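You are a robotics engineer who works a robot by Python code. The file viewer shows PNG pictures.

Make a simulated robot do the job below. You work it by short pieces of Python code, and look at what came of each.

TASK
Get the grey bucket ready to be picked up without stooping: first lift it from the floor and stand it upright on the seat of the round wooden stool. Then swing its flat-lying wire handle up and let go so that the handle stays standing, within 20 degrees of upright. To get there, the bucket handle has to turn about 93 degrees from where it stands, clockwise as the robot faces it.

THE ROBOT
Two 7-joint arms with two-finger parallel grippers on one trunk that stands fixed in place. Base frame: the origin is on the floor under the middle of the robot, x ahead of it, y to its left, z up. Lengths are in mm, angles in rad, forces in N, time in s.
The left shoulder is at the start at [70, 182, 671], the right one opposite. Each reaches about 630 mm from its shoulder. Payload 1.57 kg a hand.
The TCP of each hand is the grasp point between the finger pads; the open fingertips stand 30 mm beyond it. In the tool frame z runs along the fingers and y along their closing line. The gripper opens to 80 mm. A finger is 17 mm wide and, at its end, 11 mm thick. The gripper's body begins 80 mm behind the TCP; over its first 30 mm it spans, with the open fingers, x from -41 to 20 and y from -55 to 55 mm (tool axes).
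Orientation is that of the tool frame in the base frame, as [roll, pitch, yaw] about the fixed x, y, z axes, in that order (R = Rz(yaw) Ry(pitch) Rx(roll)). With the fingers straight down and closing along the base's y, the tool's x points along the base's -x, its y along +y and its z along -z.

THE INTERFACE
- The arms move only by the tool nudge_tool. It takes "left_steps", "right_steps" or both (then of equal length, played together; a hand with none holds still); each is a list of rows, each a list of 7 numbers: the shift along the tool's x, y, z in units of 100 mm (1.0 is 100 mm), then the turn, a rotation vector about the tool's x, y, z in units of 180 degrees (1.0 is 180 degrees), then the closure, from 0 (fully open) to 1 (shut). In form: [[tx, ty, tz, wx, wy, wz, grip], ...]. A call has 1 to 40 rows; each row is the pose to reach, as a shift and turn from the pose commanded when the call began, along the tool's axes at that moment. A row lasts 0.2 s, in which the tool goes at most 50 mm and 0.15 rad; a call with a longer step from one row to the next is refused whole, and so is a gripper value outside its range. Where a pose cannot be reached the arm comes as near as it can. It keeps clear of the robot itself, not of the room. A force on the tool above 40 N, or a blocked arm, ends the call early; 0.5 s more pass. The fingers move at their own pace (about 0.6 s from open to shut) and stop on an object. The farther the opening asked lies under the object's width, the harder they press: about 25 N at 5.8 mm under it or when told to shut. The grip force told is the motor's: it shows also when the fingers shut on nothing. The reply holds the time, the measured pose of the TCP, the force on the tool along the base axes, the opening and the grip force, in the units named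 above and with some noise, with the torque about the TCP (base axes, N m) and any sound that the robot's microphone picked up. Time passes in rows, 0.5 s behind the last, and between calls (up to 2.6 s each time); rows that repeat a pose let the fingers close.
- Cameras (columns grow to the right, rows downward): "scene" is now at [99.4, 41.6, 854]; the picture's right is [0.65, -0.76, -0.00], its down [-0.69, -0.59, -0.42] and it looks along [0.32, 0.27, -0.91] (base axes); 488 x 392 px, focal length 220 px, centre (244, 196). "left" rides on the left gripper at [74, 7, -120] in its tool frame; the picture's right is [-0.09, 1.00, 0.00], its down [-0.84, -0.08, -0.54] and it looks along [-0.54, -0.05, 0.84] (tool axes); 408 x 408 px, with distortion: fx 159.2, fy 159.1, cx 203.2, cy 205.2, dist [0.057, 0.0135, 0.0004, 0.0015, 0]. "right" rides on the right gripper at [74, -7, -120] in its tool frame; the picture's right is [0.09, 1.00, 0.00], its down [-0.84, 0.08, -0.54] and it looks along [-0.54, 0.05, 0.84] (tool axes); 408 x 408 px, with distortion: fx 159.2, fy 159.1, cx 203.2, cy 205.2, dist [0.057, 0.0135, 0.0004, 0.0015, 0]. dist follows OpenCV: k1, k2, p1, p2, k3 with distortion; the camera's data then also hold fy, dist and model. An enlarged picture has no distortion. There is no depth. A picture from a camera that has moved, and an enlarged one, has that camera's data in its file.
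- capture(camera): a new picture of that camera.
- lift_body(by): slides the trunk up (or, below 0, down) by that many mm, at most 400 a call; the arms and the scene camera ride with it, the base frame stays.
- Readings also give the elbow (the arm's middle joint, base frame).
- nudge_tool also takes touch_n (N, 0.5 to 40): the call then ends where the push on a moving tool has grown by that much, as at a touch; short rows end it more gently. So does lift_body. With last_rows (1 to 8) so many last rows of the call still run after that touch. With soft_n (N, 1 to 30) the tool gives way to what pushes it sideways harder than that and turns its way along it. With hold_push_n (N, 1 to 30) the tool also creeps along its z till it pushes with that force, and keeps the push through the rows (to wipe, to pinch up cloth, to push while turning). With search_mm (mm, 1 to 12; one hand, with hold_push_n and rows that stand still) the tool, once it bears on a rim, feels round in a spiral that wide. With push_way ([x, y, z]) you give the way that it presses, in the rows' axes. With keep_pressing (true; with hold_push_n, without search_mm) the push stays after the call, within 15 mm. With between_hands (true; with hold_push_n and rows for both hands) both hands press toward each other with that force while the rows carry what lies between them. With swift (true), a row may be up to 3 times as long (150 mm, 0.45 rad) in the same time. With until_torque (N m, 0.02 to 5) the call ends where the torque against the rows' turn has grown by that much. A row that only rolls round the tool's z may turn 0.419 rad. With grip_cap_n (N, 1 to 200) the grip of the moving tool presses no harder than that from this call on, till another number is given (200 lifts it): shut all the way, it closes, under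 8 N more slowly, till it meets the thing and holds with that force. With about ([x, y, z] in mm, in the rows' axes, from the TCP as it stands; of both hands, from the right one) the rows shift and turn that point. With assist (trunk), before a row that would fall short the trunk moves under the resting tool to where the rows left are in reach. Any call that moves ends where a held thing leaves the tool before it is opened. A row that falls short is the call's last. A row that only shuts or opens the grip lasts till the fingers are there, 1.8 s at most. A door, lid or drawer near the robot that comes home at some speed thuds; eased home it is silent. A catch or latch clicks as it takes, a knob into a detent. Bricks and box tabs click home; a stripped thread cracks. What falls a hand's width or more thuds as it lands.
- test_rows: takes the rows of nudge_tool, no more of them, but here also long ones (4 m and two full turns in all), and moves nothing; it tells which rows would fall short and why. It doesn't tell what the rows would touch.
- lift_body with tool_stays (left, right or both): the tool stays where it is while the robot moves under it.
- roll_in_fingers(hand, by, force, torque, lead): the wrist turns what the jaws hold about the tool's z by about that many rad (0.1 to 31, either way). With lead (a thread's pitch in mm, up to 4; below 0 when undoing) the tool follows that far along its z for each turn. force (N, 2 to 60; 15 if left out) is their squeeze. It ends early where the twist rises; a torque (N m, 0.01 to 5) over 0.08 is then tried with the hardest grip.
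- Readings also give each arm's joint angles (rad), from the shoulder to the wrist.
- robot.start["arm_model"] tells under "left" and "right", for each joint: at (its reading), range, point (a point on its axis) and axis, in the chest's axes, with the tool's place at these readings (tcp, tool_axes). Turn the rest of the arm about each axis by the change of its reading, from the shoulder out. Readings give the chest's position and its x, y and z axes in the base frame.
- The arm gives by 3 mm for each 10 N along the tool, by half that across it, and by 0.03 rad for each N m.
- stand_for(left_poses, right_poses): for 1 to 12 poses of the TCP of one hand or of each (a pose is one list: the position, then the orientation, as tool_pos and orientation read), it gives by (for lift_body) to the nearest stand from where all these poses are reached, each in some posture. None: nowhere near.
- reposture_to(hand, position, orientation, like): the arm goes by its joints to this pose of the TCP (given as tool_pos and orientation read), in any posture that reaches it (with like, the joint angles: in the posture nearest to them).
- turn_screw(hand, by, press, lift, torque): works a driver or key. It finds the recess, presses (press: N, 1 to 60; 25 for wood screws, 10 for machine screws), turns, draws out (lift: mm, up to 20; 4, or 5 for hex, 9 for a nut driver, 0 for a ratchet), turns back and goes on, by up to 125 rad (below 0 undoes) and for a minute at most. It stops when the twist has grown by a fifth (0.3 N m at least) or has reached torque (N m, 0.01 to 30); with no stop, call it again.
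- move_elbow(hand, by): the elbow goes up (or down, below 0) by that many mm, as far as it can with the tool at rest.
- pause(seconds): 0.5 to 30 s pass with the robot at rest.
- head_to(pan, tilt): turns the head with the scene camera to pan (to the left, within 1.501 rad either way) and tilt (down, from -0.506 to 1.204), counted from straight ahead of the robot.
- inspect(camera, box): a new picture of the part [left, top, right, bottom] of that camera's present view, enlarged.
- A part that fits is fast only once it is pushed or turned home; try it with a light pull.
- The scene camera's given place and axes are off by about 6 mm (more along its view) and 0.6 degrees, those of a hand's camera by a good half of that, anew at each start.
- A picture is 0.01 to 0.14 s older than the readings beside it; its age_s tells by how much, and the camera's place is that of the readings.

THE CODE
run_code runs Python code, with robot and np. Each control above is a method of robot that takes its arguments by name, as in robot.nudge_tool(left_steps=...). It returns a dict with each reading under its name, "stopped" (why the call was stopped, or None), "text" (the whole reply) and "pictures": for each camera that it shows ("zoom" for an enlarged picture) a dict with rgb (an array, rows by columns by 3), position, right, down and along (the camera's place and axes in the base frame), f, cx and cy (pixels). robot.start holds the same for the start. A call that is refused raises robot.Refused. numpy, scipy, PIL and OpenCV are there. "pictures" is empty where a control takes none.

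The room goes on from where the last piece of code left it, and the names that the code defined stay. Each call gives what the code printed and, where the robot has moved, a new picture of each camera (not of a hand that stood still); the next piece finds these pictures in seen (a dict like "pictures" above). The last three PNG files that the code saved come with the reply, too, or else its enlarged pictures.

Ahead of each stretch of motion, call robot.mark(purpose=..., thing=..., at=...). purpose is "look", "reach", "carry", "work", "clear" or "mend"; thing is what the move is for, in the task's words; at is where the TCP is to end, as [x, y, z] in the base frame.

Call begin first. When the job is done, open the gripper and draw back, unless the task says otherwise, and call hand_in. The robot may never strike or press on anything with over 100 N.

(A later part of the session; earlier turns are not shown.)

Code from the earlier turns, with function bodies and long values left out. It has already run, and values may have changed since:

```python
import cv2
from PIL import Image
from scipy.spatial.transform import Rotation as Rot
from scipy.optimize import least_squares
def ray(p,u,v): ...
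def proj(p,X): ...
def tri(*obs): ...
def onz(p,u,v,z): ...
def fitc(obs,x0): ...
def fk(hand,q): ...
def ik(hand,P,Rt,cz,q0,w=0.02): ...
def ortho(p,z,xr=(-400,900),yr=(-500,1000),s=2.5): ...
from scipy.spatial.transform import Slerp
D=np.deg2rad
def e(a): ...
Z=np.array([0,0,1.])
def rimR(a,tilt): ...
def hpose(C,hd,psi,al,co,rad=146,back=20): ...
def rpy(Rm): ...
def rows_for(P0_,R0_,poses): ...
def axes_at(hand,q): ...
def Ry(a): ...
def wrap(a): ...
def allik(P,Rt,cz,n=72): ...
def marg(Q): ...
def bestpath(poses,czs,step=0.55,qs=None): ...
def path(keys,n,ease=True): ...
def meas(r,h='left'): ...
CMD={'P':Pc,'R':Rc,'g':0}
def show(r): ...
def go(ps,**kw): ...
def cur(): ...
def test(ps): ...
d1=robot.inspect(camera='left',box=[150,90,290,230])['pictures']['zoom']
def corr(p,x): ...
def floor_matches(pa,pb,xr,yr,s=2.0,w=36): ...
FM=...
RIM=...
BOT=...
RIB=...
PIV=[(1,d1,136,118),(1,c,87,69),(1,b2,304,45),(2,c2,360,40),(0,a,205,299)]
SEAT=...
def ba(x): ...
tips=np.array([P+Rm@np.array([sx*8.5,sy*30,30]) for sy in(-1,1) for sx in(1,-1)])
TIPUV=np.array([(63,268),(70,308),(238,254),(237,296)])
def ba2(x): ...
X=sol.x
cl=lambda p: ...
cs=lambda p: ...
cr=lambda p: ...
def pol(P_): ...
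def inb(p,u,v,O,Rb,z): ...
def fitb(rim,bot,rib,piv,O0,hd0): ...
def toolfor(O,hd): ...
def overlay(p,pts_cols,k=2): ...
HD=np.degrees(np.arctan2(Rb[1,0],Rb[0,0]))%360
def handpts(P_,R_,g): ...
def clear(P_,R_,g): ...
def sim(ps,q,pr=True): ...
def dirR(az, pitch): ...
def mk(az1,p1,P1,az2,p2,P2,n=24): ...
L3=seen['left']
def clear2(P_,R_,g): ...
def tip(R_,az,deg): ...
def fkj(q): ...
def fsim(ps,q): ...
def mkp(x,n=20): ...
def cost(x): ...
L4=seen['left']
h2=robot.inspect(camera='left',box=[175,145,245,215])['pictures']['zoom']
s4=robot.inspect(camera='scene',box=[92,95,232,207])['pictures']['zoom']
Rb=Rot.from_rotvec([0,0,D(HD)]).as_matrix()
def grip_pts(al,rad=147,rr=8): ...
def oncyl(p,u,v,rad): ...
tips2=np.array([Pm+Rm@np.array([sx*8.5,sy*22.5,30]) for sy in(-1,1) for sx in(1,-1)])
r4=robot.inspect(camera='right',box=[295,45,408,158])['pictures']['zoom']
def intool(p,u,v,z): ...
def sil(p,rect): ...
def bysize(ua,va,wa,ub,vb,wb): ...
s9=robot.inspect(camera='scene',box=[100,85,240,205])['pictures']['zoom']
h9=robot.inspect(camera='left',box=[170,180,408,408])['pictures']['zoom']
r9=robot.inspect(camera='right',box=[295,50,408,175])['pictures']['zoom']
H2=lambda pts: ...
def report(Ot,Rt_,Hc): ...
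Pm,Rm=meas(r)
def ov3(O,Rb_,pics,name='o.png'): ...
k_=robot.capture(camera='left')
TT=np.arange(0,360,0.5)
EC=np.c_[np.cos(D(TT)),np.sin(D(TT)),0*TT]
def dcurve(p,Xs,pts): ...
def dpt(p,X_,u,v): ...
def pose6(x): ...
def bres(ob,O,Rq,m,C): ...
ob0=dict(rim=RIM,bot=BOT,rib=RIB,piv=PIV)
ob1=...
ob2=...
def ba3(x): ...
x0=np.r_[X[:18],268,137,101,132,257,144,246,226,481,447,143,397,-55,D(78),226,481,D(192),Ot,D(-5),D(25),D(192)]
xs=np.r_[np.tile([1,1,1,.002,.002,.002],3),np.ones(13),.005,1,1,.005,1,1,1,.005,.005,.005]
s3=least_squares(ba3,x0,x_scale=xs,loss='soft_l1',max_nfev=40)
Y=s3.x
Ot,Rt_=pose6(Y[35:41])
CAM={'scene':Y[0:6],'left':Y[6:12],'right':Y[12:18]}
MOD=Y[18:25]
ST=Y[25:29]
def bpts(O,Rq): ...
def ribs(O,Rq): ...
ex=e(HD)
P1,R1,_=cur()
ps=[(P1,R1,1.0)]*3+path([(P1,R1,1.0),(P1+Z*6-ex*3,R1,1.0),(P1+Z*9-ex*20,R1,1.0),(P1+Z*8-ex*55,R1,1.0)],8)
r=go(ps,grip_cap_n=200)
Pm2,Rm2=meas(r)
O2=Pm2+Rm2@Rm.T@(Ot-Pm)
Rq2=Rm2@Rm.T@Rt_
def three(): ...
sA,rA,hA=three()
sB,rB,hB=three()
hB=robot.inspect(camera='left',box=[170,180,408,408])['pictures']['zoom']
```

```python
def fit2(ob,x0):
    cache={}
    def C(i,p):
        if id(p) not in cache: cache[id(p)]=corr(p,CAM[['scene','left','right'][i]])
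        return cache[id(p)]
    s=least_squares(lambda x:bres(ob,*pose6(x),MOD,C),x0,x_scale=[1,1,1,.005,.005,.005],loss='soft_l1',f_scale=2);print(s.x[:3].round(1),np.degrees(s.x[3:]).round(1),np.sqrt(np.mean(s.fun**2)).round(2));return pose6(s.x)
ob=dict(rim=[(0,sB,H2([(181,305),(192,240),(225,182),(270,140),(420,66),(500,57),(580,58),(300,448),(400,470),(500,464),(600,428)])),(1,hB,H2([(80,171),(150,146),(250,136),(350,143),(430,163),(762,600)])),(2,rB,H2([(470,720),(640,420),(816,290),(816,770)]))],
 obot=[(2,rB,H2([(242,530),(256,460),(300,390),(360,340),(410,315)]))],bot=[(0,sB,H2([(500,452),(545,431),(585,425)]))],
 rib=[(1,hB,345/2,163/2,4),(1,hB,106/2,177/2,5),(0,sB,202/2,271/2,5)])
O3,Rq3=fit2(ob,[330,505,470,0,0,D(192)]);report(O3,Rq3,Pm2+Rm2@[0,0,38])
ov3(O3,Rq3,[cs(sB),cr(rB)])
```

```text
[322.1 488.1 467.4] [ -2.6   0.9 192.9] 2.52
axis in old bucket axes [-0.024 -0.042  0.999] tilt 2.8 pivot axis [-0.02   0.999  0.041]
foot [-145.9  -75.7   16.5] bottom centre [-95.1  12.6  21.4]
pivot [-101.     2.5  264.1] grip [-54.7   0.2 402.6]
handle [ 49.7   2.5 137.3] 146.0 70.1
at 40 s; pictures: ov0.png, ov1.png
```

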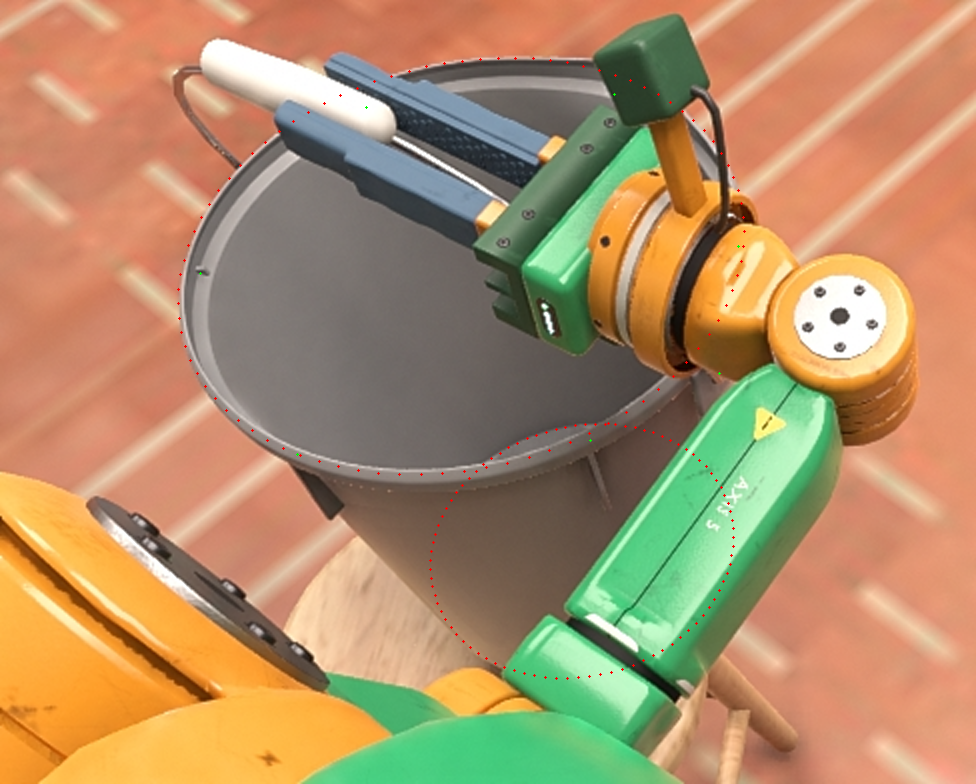

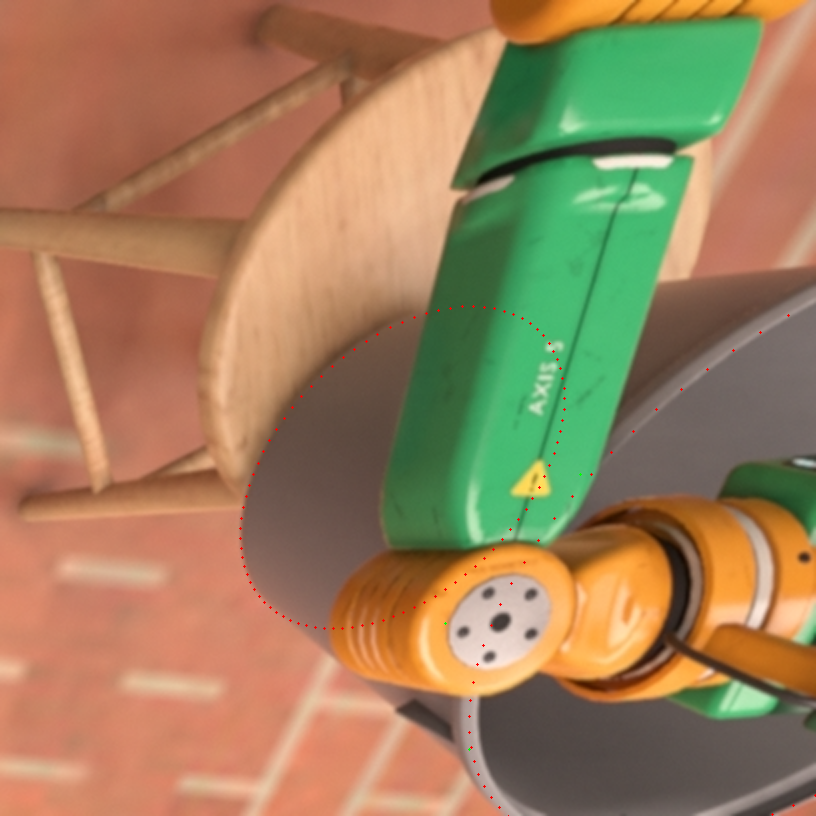

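```python
ey=e(HD+90);axs=np.cross(ex,Z)
P1,R1,_=cur();Hc=P1+R1@[0,0,38]
dR=Rot.from_rotvec(ex*D(-2.2)).as_matrix()@Rot.from_rotvec(axs*D(-10)).as_matrix()
pv_rel=Rb@np.array([-101+54.7,2.5-0.2,264.1-402.6]);pv_new=dR@pv_rel
print('new axis',Rb.T@Rot.from_rotvec(ex*D(-2.2)).as_matrix()@Rq3[:,2],Rb.T@pv_new)
pv_goal=np.array([ST[0]+2,ST[1],ST[2]+243.5+14])
R2_=dR@R1;P2=pv_goal-pv_new-R2_@[0,0,38]+Z*1.5
ps=path([(P1,R1,1.0),((P1+P2)/2+Z*4,Slerp([0,1],Rot.from_matrix([R1,R2_]))(0.5).as_matrix(),1.0),(P2,R2_,1.0)],10)
t_=robot.test_rows(left_steps=rows_for(CMD['P'],CMD['R'],ps+[(P2-Z*20,R2_,1.0)]))['text'];print(t_)
if t_.startswith('every'):
    robot.mark(purpose='mend',thing='grey bucket',at=list(P2-Z*14))
    r=go(ps)
    sA,rA,hA=three();ov3(pv_goal-Z*243.5,Rb,[cs(sA),cr(rA)])
```

```text
new axis [-0.02417123 -0.00317392  0.99970279] [ -69.64687157   -2.6289995  -128.34964605]
every row is in reach
None {'t': 42.0, 'left_tool_pos': [164.3, 428.0, 833.9], 'left_orientation': [1.091, -1.374, -2.455], 'left_force': [0.2, 0.4, -4.0], 'left_wrist_torque': [-0.16, 0.12, -0.01], 'left_grip_width': 18.8, 'left_grasp_force': 24.0, 'left_joint angles': [-0.398, 0.061, 0.155, 2.082, -1.56, -1.667, -1.529], 'left_elbow': [5.3, 198.0, 811.8], 'chest position': [-0.2, 1.6, 1022.4]}
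left joints allow a turn about the tool's z of: [1.396, -4.538]
err [-1.2 -0.8 -1.5] [ 0.  0. -0.]
at 42 s; pictures: scene, left, ov0.png, ov1.png
```

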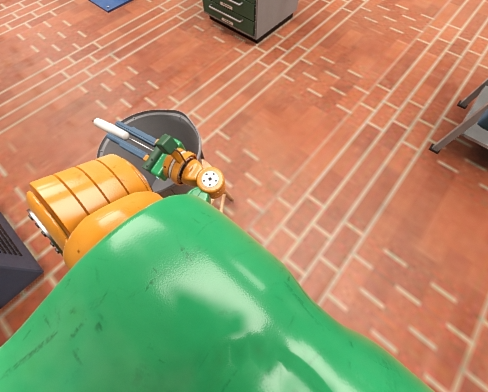

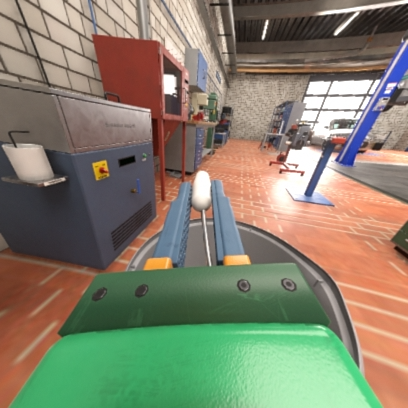

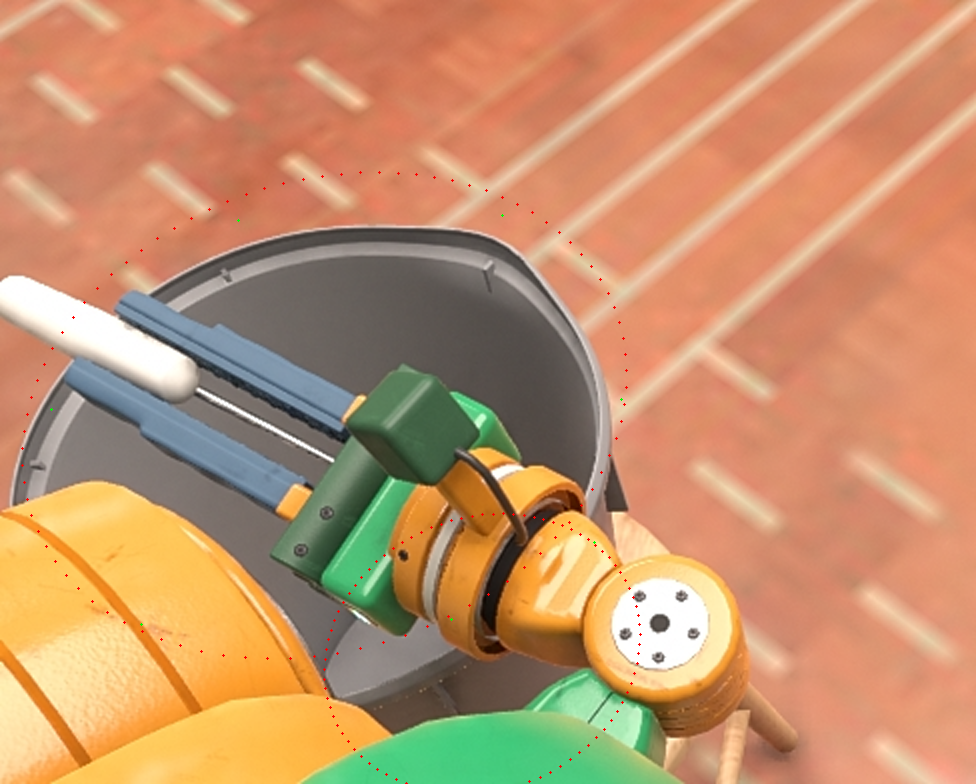

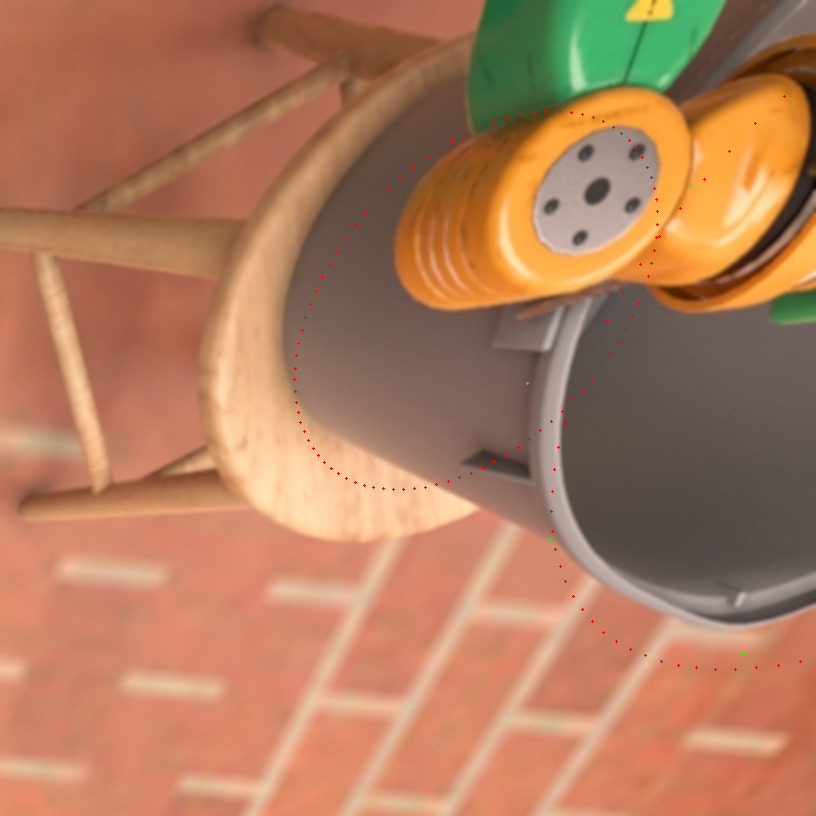

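```python
sB,rB,_=three()
hB=robot.inspect(camera='left',box=[110,150,368,408])['pictures']['zoom']
for i,p in enumerate((sB,rB,hB)): Image.fromarray(cv2.resize(p['rgb'],None,fx=2,fy=2,interpolation=cv2.INTER_CUBIC)).save(f'ov{i}.png')
```

```text
at 42 s; pictures: ov0.png, ov1.png, ov2.png
```

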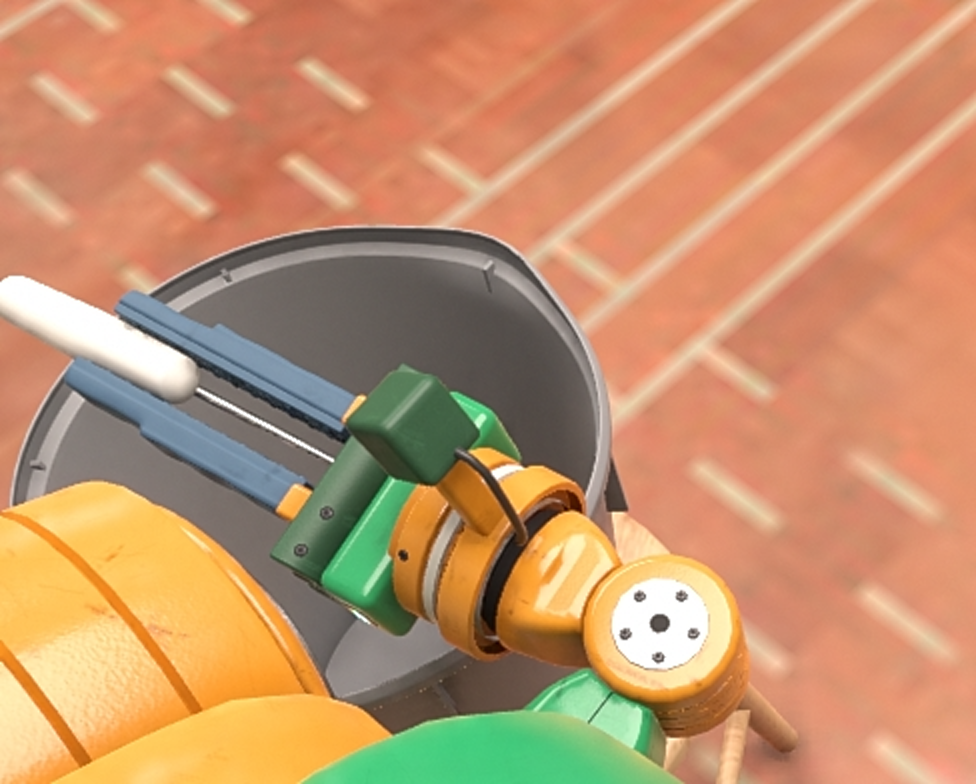

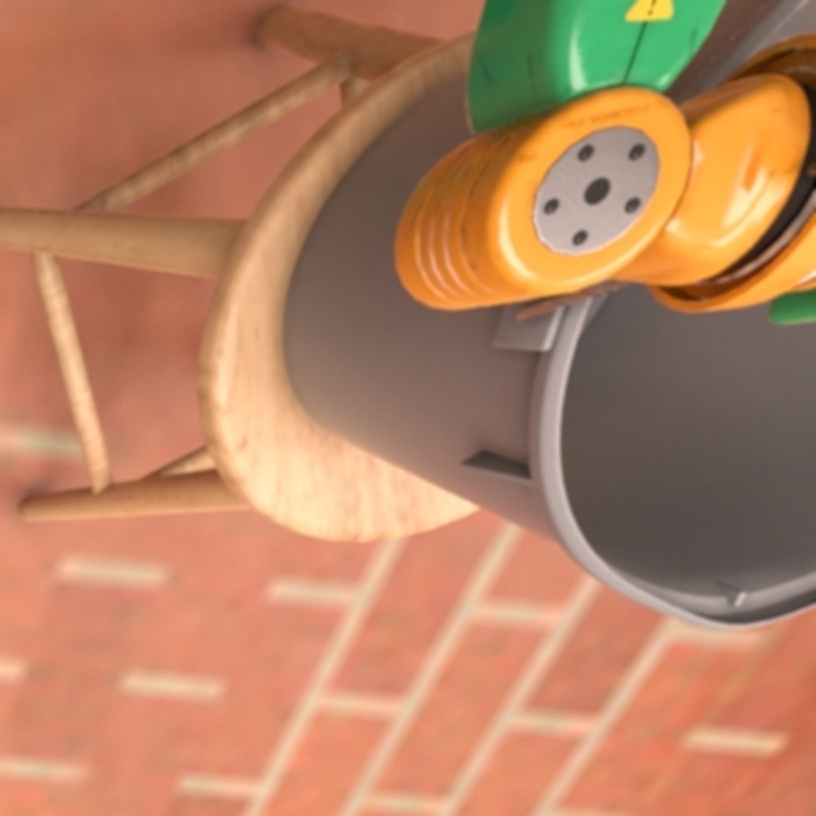

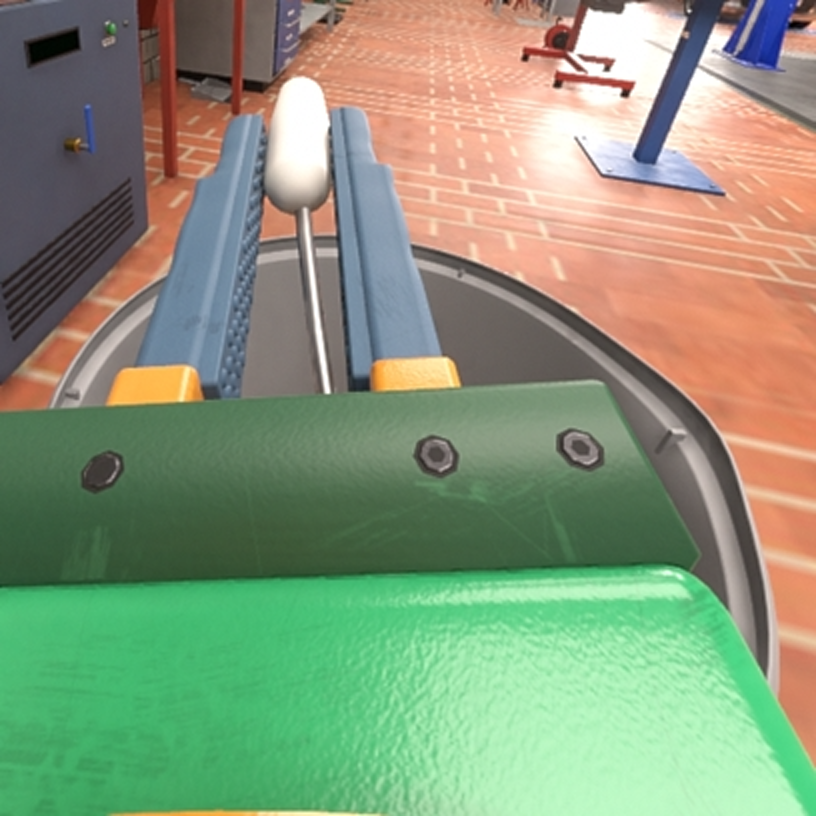

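```python
ob=dict(rim=[(0,sB,H2([(10,500),(24,440),(62,378),(160,288),(240,247),(330,227),(595,360),(611,430),(370,685),(440,661)])),(1,hB,H2([(52,400),(95,333),(155,281),(290,237),(420,244),(490,267),(777,660)])),(2,rB,H2([(541,440),(552,360),(560,525)]))],
 obot=[(2,rB,H2([(283,340),(293,270),(325,205),(380,138),(440,88),(297,398)]))],
 rib=[(1,hB,461/2,273/2,4),(1,hB,71/2,395/2,0),(0,sB,38/2,466/2,5),(0,sB,226/2,276/2,4)],piv=[(2,rB,520/2,314/2)])
Pm3,Rm3=meas(r)
O3,Rq3=fit2(ob,[205,478,460,0,0,D(192)]);report(O3,Rq3,Pm3+Rm3@[0,0,38])
```

```text
[201.5 471.7 452.1] [ -0.6   0.1 191.5] 1.42
axis in old bucket axes [-0.004 -0.009  1.   ] tilt 0.6 pivot axis [0.005 1.    0.01 ]
foot [-15.7 -89.    5. ] bottom centre [26.3  4.   6.1]
pivot [ 25.2   1.7 249. ] grip [ 72.    1.3 391.3]
handle [ 47.3   1.3 142.1] 149.8 71.6
at 42 s; pictures: none, as the robot has not moved
```

```python
P1,R1,_=cur()
robot.mark(purpose='mend',thing='grey bucket',at=list(P1-Z*2))
r=go([(P1-Z*1,R1,1.0),(P1-Z*2,R1,1.0)])
if r['left_force'][2]>-2.5:
    Pm4,Rm4=meas(r);P1,R1,_=cur();pv=O3+Rq3@(Z*243.5);v=Rb.T@(Pm4+Rm4@[0,0,38]-pv);da=90-np.degrees(np.arctan2(v[2],v[0]));print(v,da)
    pvc=pv+(P1-Pm4)*[0.5,0.5,1]
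    n=14;w=np.minimum(1,np.minimum(np.arange(n)+0.8,n-np.arange(n)-0.2)/2);ps=[]
    for a_ in da*np.cumsum(w)/w.sum():
        dR=Rot.from_rotvec(axs*D(a_)).as_matrix();ps.append((pvc+dR@(P1-pvc),dR@R1,1.0))
    test(ps)
    robot.mark(purpose='work',thing='wire handle',at=list(ps[-1][0]))
    r=go(ps)
    sA,rA,hA=three();ov3(O3,Rq3,[cs(sA),cr(rA),cl(hA)])
```

```text
None {'t': 42.5, 'left_tool_pos': [164.5, 428.3, 832.7], 'left_orientation': [1.08, -1.372, -2.444], 'left_force': [0.2, 1.0, -3.3], 'left_wrist_torque': [-0.07, 0.12, 0.02], 'left_grip_width': 18.8, 'left_grasp_force': 24.7, 'left_joint angles': [-0.396, 0.061, 0.155, 2.072, -1.56, -1.665, -1.517], 'left_elbow': [5.3, 198.0, 811.8], 'chest position': [-0.2, 1.5, 1022.4]}
left joints allow a turn about the tool's z of: [1.396, -4.538]
err [-1.  -0.5 -0.7] [ 0.003 -0.    -0.   ]
at 43 s; pictures: scene
```

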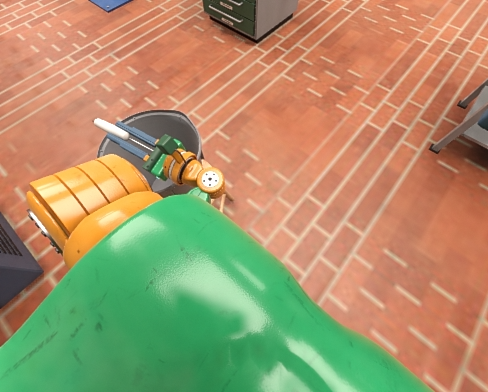

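```python
P1,R1,_=cur()
robot.mark(purpose='mend',thing='grey bucket',at=list(P1-Z*3))
r=go([(P1-Z*1.5,R1,1.0),(P1-Z*3,R1,1.0)])
sA,rA,hA=three();ov3(O3,Rq3,[cs(sA),cr(rA),cl(hA)])
```

```text
None {'t': 43.4, 'left_tool_pos': [164.9, 427.2, 831.2], 'left_orientation': [1.063, -1.364, -2.429], 'left_force': [-0.9, -2.5, 4.3], 'left_wrist_torque': [0.06, -0.01, -0.04], 'left_grip_width': 18.8, 'left_grasp_force': 24.9, 'left_joint angles': [-0.394, 0.061, 0.152, 2.054, -1.567, -1.667, -1.497], 'left_elbow': [5.5, 200.6, 812.9], 'chest position': [0.3, 0.6, 1022.4]}
left joints allow a turn about the tool's z of: [1.396, -4.363]
err [-0.6 -1.6  0.8] [ 0.011 -0.004 -0.002]
at 43 s; pictures: scene, ov0.png, ov1.png, ov2.png
```

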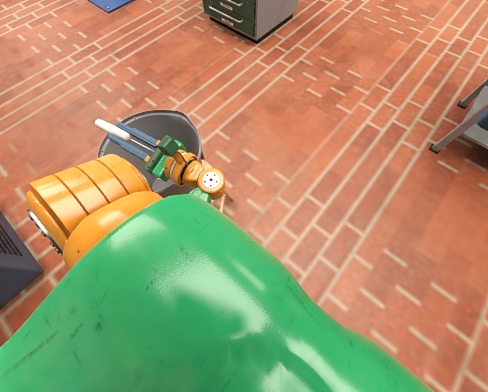

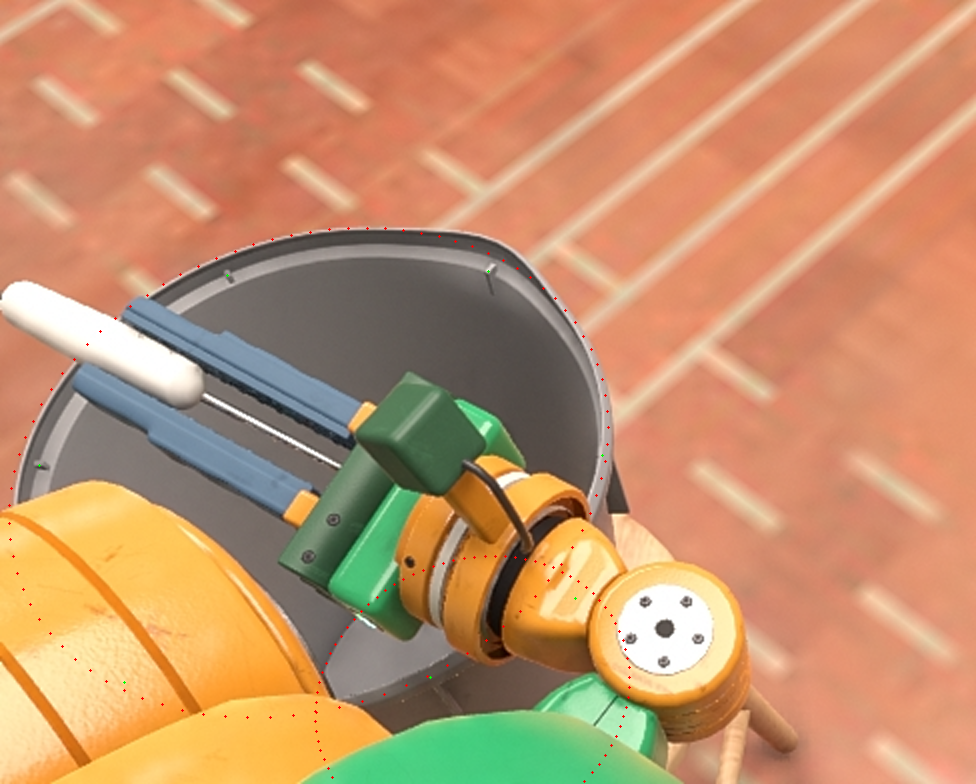

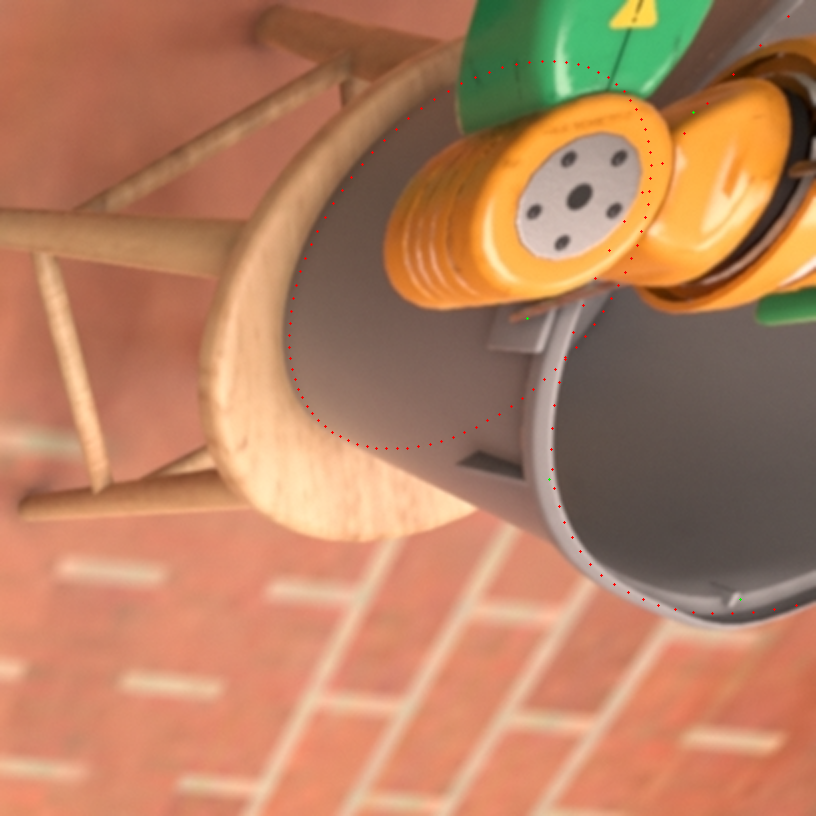

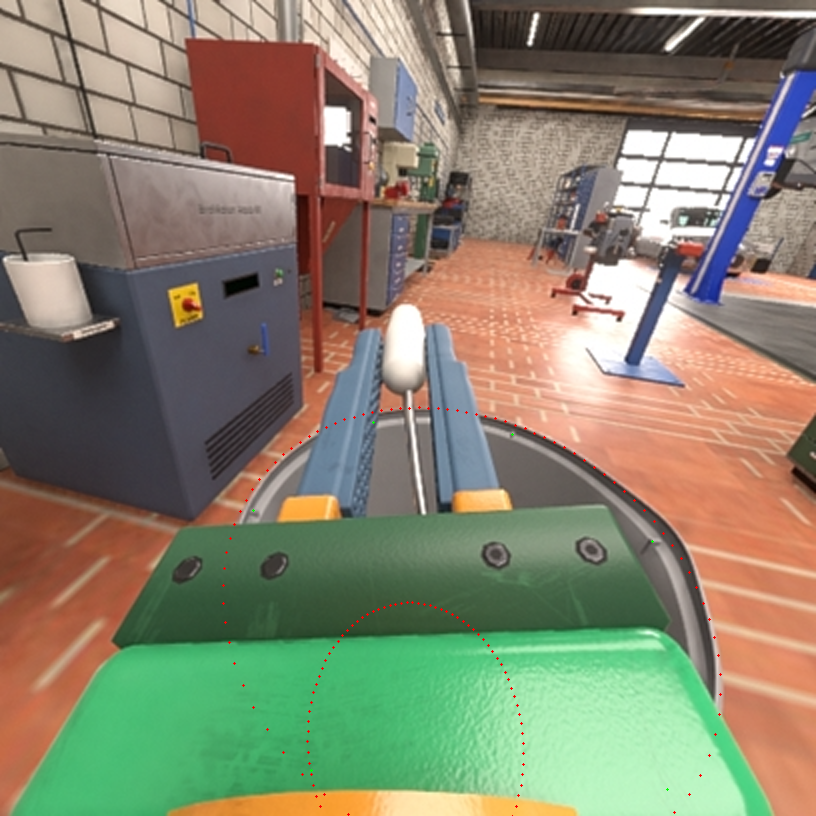

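```python
Pm4,Rm4=meas(r);P1,R1,_=cur();OB2=np.array([O3[0],O3[1],ST[2]-1]);pv=OB2+Z*243.5;v=Rb.T@(Pm4+Rm4@[0,0,38]-pv);da=90-np.degrees(np.arctan2(v[2],v[0]));print(v,da)
n=14;w=np.minimum(1,np.minimum(np.arange(n)+0.8,n-np.arange(n)-0.2)/2);ps=[]
for f_ in np.cumsum(w)/w.sum():
    dR=Rot.from_rotvec(axs*D(da*f_)).as_matrix();ps.append((pv+dR@(P1-pv)+f_*(Z*0.8+ey*0.8),dR@R1,1.0))
t_=robot.test_rows(left_steps=rows_for(CMD['P'],CMD['R'],ps))['text'];print(t_)
if t_.startswith('every'):
    robot.mark(purpose='work',thing='wire handle',at=list(ps[-1][0]))
    r=go(ps)
    hoop=np.array([pv+146*(ey*np.cos(t)+Z*np.sin(t)) for t in np.linspace(0,np.pi,50)])
    sA,rA,hA=three()
    for i,p in enumerate((cs(sA),cr(rA),cl(hA))): Image.fromarray(overlay(p,[(bpts(OB2,Rb),(255,0,0)),(hoop,(0,0,255))])).save(f'ov{i}.png')
```

```text
[ 45.21538368  -1.70371294 141.03143651] 17.776110164288525
every row is in reach
None {'t': 46.5, 'left_tool_pos': [207.1, 435.5, 838.4], 'left_orientation': [-0.956, -1.413, -0.422], 'left_force': [0.1, -0.7, 2.4], 'left_wrist_torque': [0.08, 0.0, 0.05], 'left_grip_width': 18.8, 'left_grasp_force': 23.8, 'left_joint angles': [-0.222, 0.096, 0.15, 1.962, -1.548, -1.635, -1.89], 'left_elbow': [43.2, 205.5, 805.8], 'chest position': [2.1, 0.8, 1021.1]}
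left joints allow a turn about the tool's z of: [1.047, -4.887]
err [-1.4 -1.4  0.3] [ 0.004 -0.007 -0.001]
at 46 s; pictures: scene, left, ov0.png, ov1.png, ov2.png
```

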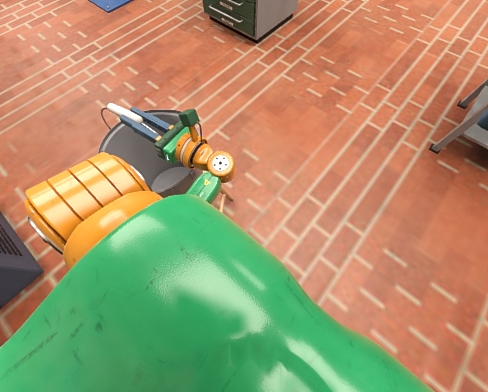

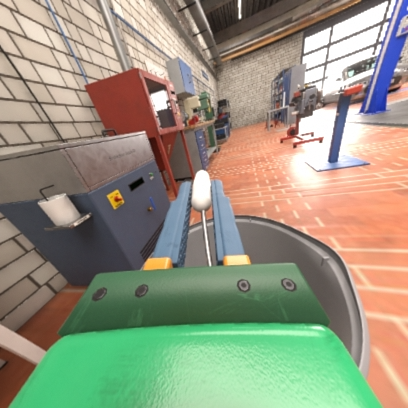

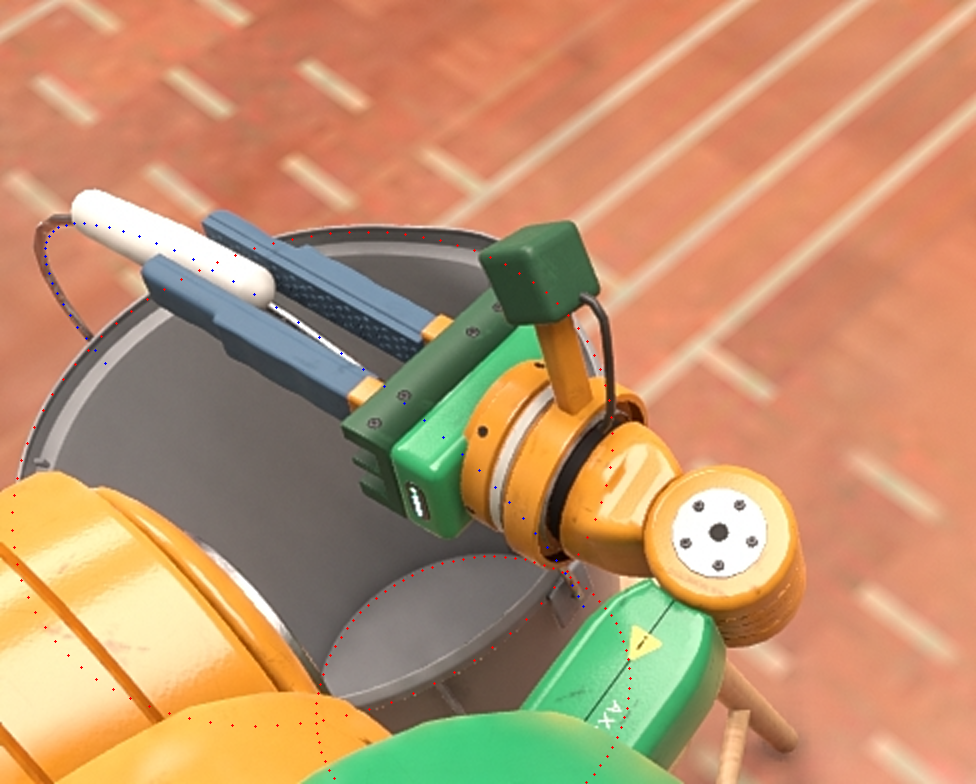

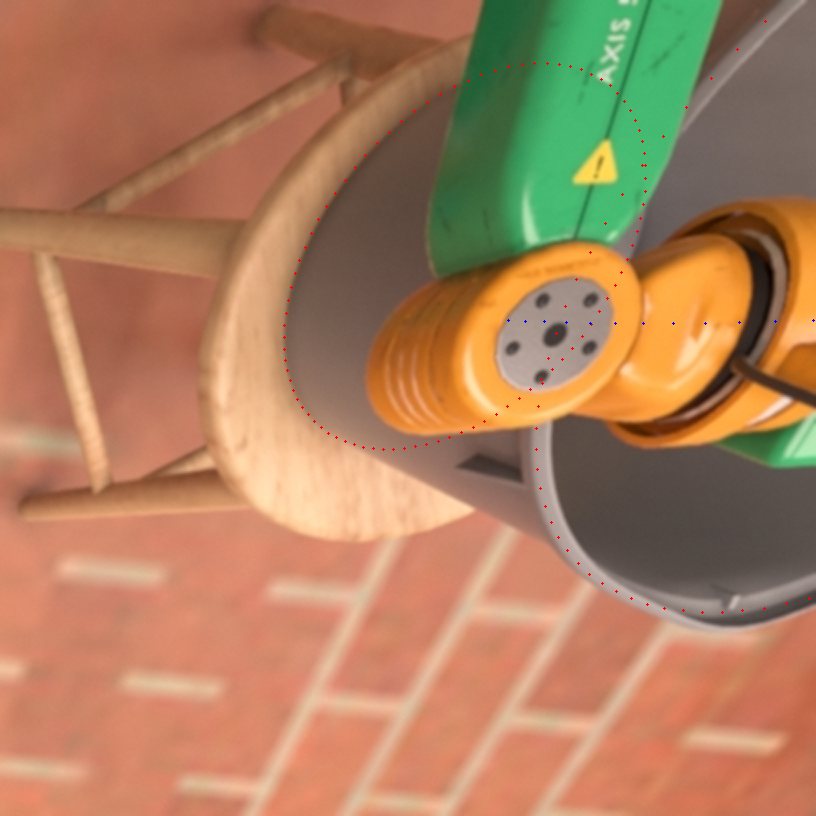

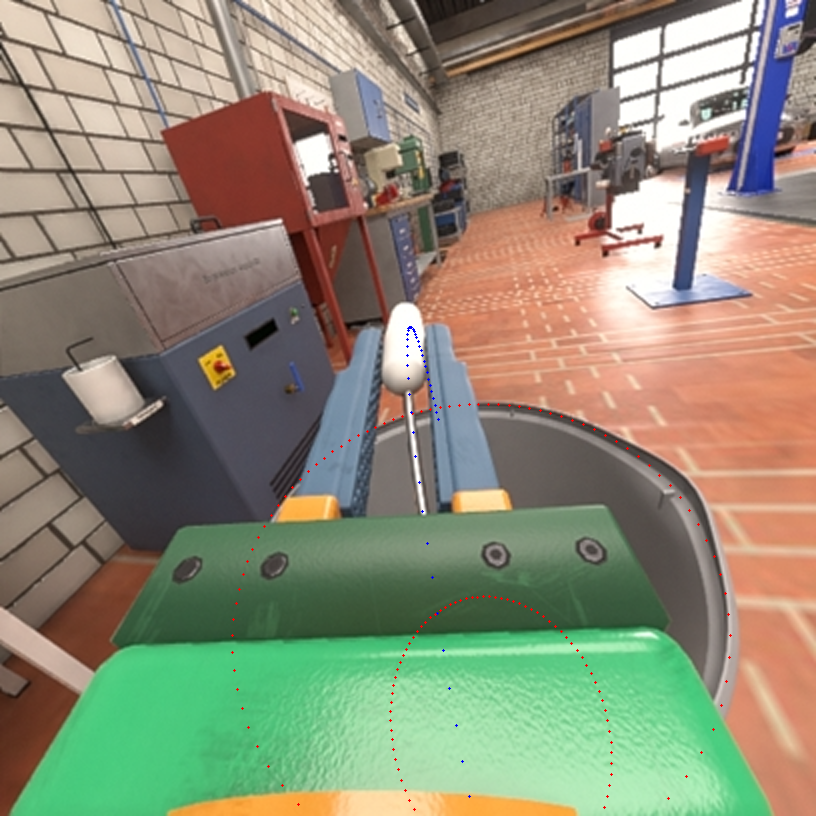

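```python
P1,R1,_=cur();zz=R1[:,2]
for bk,up,sd_ in((150,70,0),(140,80,30),(120,90,20),(100,110,10)):
    Pe=P1-zz*bk+Z*up-ex*sd_
    ps=[(P1,R1,0.2)]+path([(P1,R1,0.2),(P1-zz*55+Z*25,R1,0.0),(Pe,R1,0.0)],8)
    t_=robot.test_rows(left_steps=rows_for(CMD['P'],CMD['R'],ps))['text'];print(bk,up,t_)
    if t_.startswith('every'):
        robot.mark(purpose='clear',thing='wire handle',at=list(Pe))
        r=go(ps);break
sA,rA,hA=three()
for i,p in enumerate((cs(sA),cr(rA),cl(hA))): Image.fromarray(overlay(p,[(bpts(OB2,Rb),(255,0,0)),(hoop,(0,0,255))])).save(f'ov{i}.png')
```

```text
150 70 every row is in reach
None {'t': 50.3, 'left_tool_pos': [235.8, 289.4, 895.4], 'left_orientation': [-0.989, -1.411, -0.39], 'left_force': [-0.2, 0.2, -0.8], 'left_wrist_torque': [-0.02, -0.02, 0.02], 'left_grip_width': 77.8, 'left_grasp_force': 0.2, 'left_joint angles': [-0.005, -0.159, -0.349, 1.983, -2.039, -1.941, -2.238], 'left_elbow': [91.6, 138.9, 806.5], 'chest position': [2.6, 0.4, 1021.4]}
left joints allow a turn about the tool's z of: [0.0, -2.094]
err [-0.4 -0.7  0.5] [-0.    -0.003 -0.001]
at 50 s; pictures: scene, left, ov0.png, ov1.png, ov2.png
```

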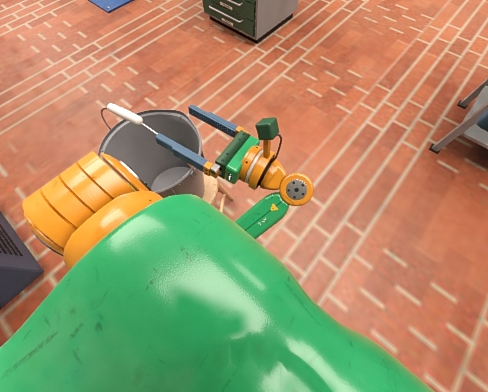

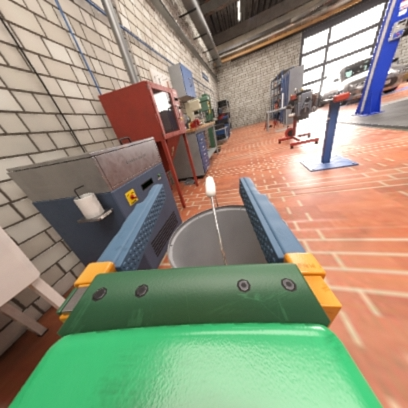

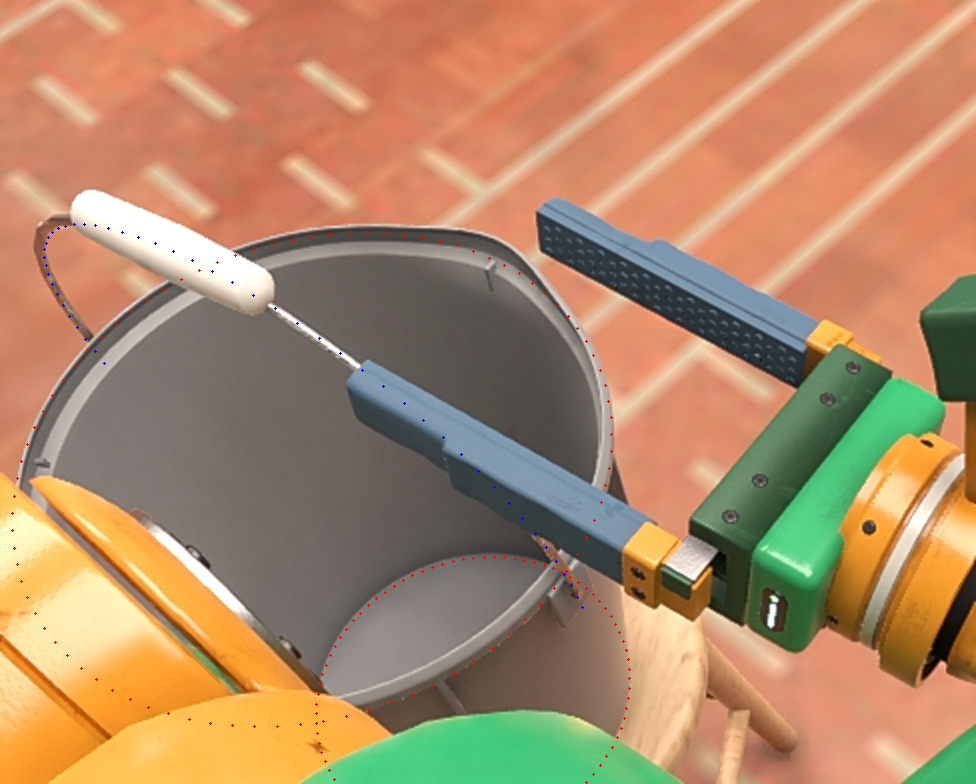

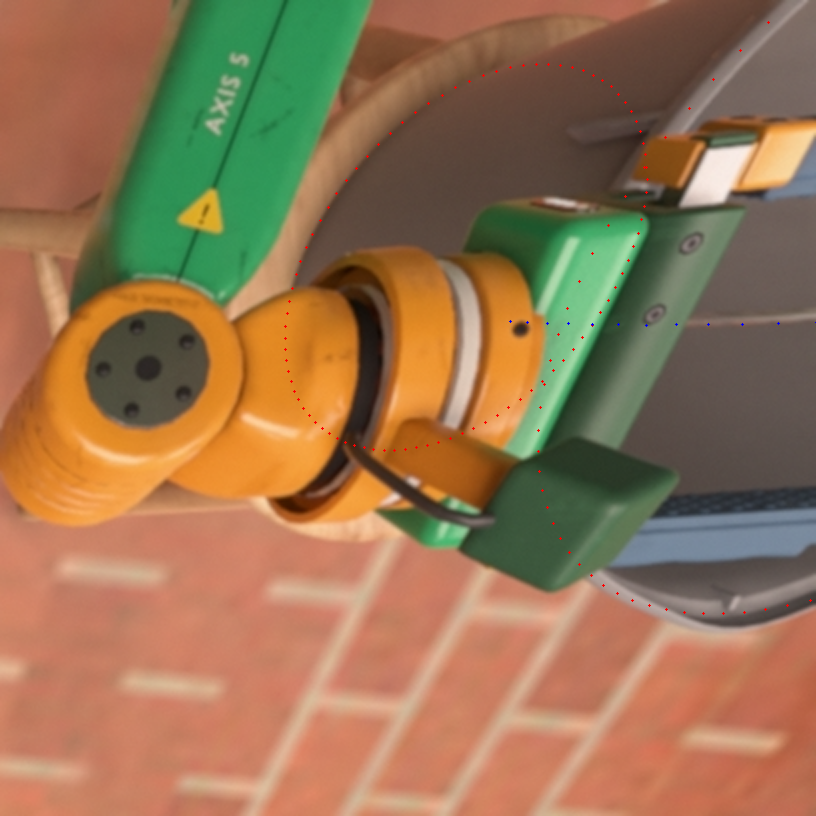

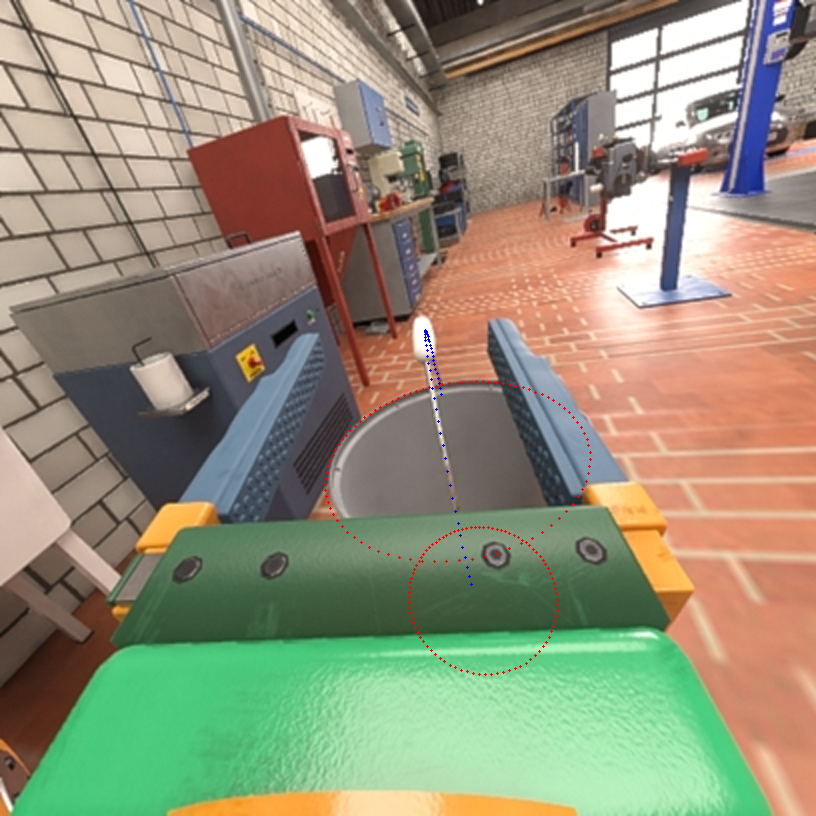

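```python
def gripc():
    p=robot.inspect(camera='scene',box=[92,88,172,152])['pictures']['zoom'];I=p['rgb'].astype(int)
    m=((I.min(2)>215)&(I.max(2)-I.min(2)<22)).astype(np.uint8);m=cv2.morphologyEx(m,cv2.MORPH_OPEN,np.ones((9,9),np.uint8))
    n_,lab,st,cen=cv2.connectedComponentsWithStats(m);i=1+st[1:,4].argmax();return p,cen[i]
pA,cA=gripc();robot.pause(seconds=5);pB,cB=gripc();print(cA,cB)
o,d=ray(cs(pB),*cB);w_=o-pv;B=w_@d;t=-B-np.sqrt(B*B-w_@w_+148**2);v=Rb.T@(o+t*d-pv);print('lean deg (scene)',np.degrees(np.arctan2(v[0],v[2])).round(1))
print('off seat centre',np.linalg.norm(OB2[:2]-ST[:2]).round(1))
robot.inspect(camera='left',box=[150,155,280,285]);
```

```text
[197.33517574 146.7220805 ] [197.42442683 146.74667421]
lean deg (scene) -1.1
off seat centre 24.1
at 55 s; pictures: scene, 127_zoom.png, 129_zoom.png, 130_zoom.png
```

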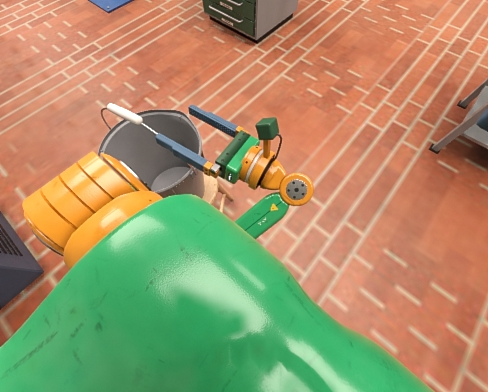

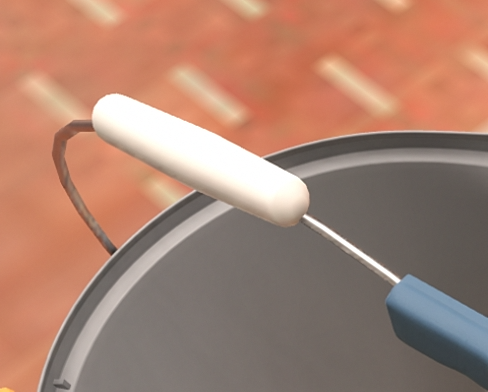

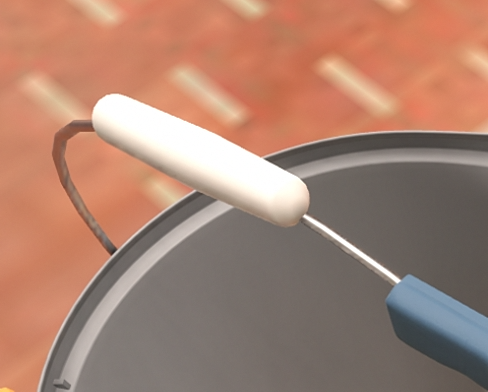

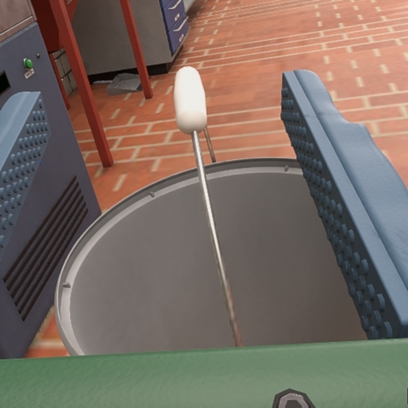

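Request:
hand_in()

```text
Handed in.
```

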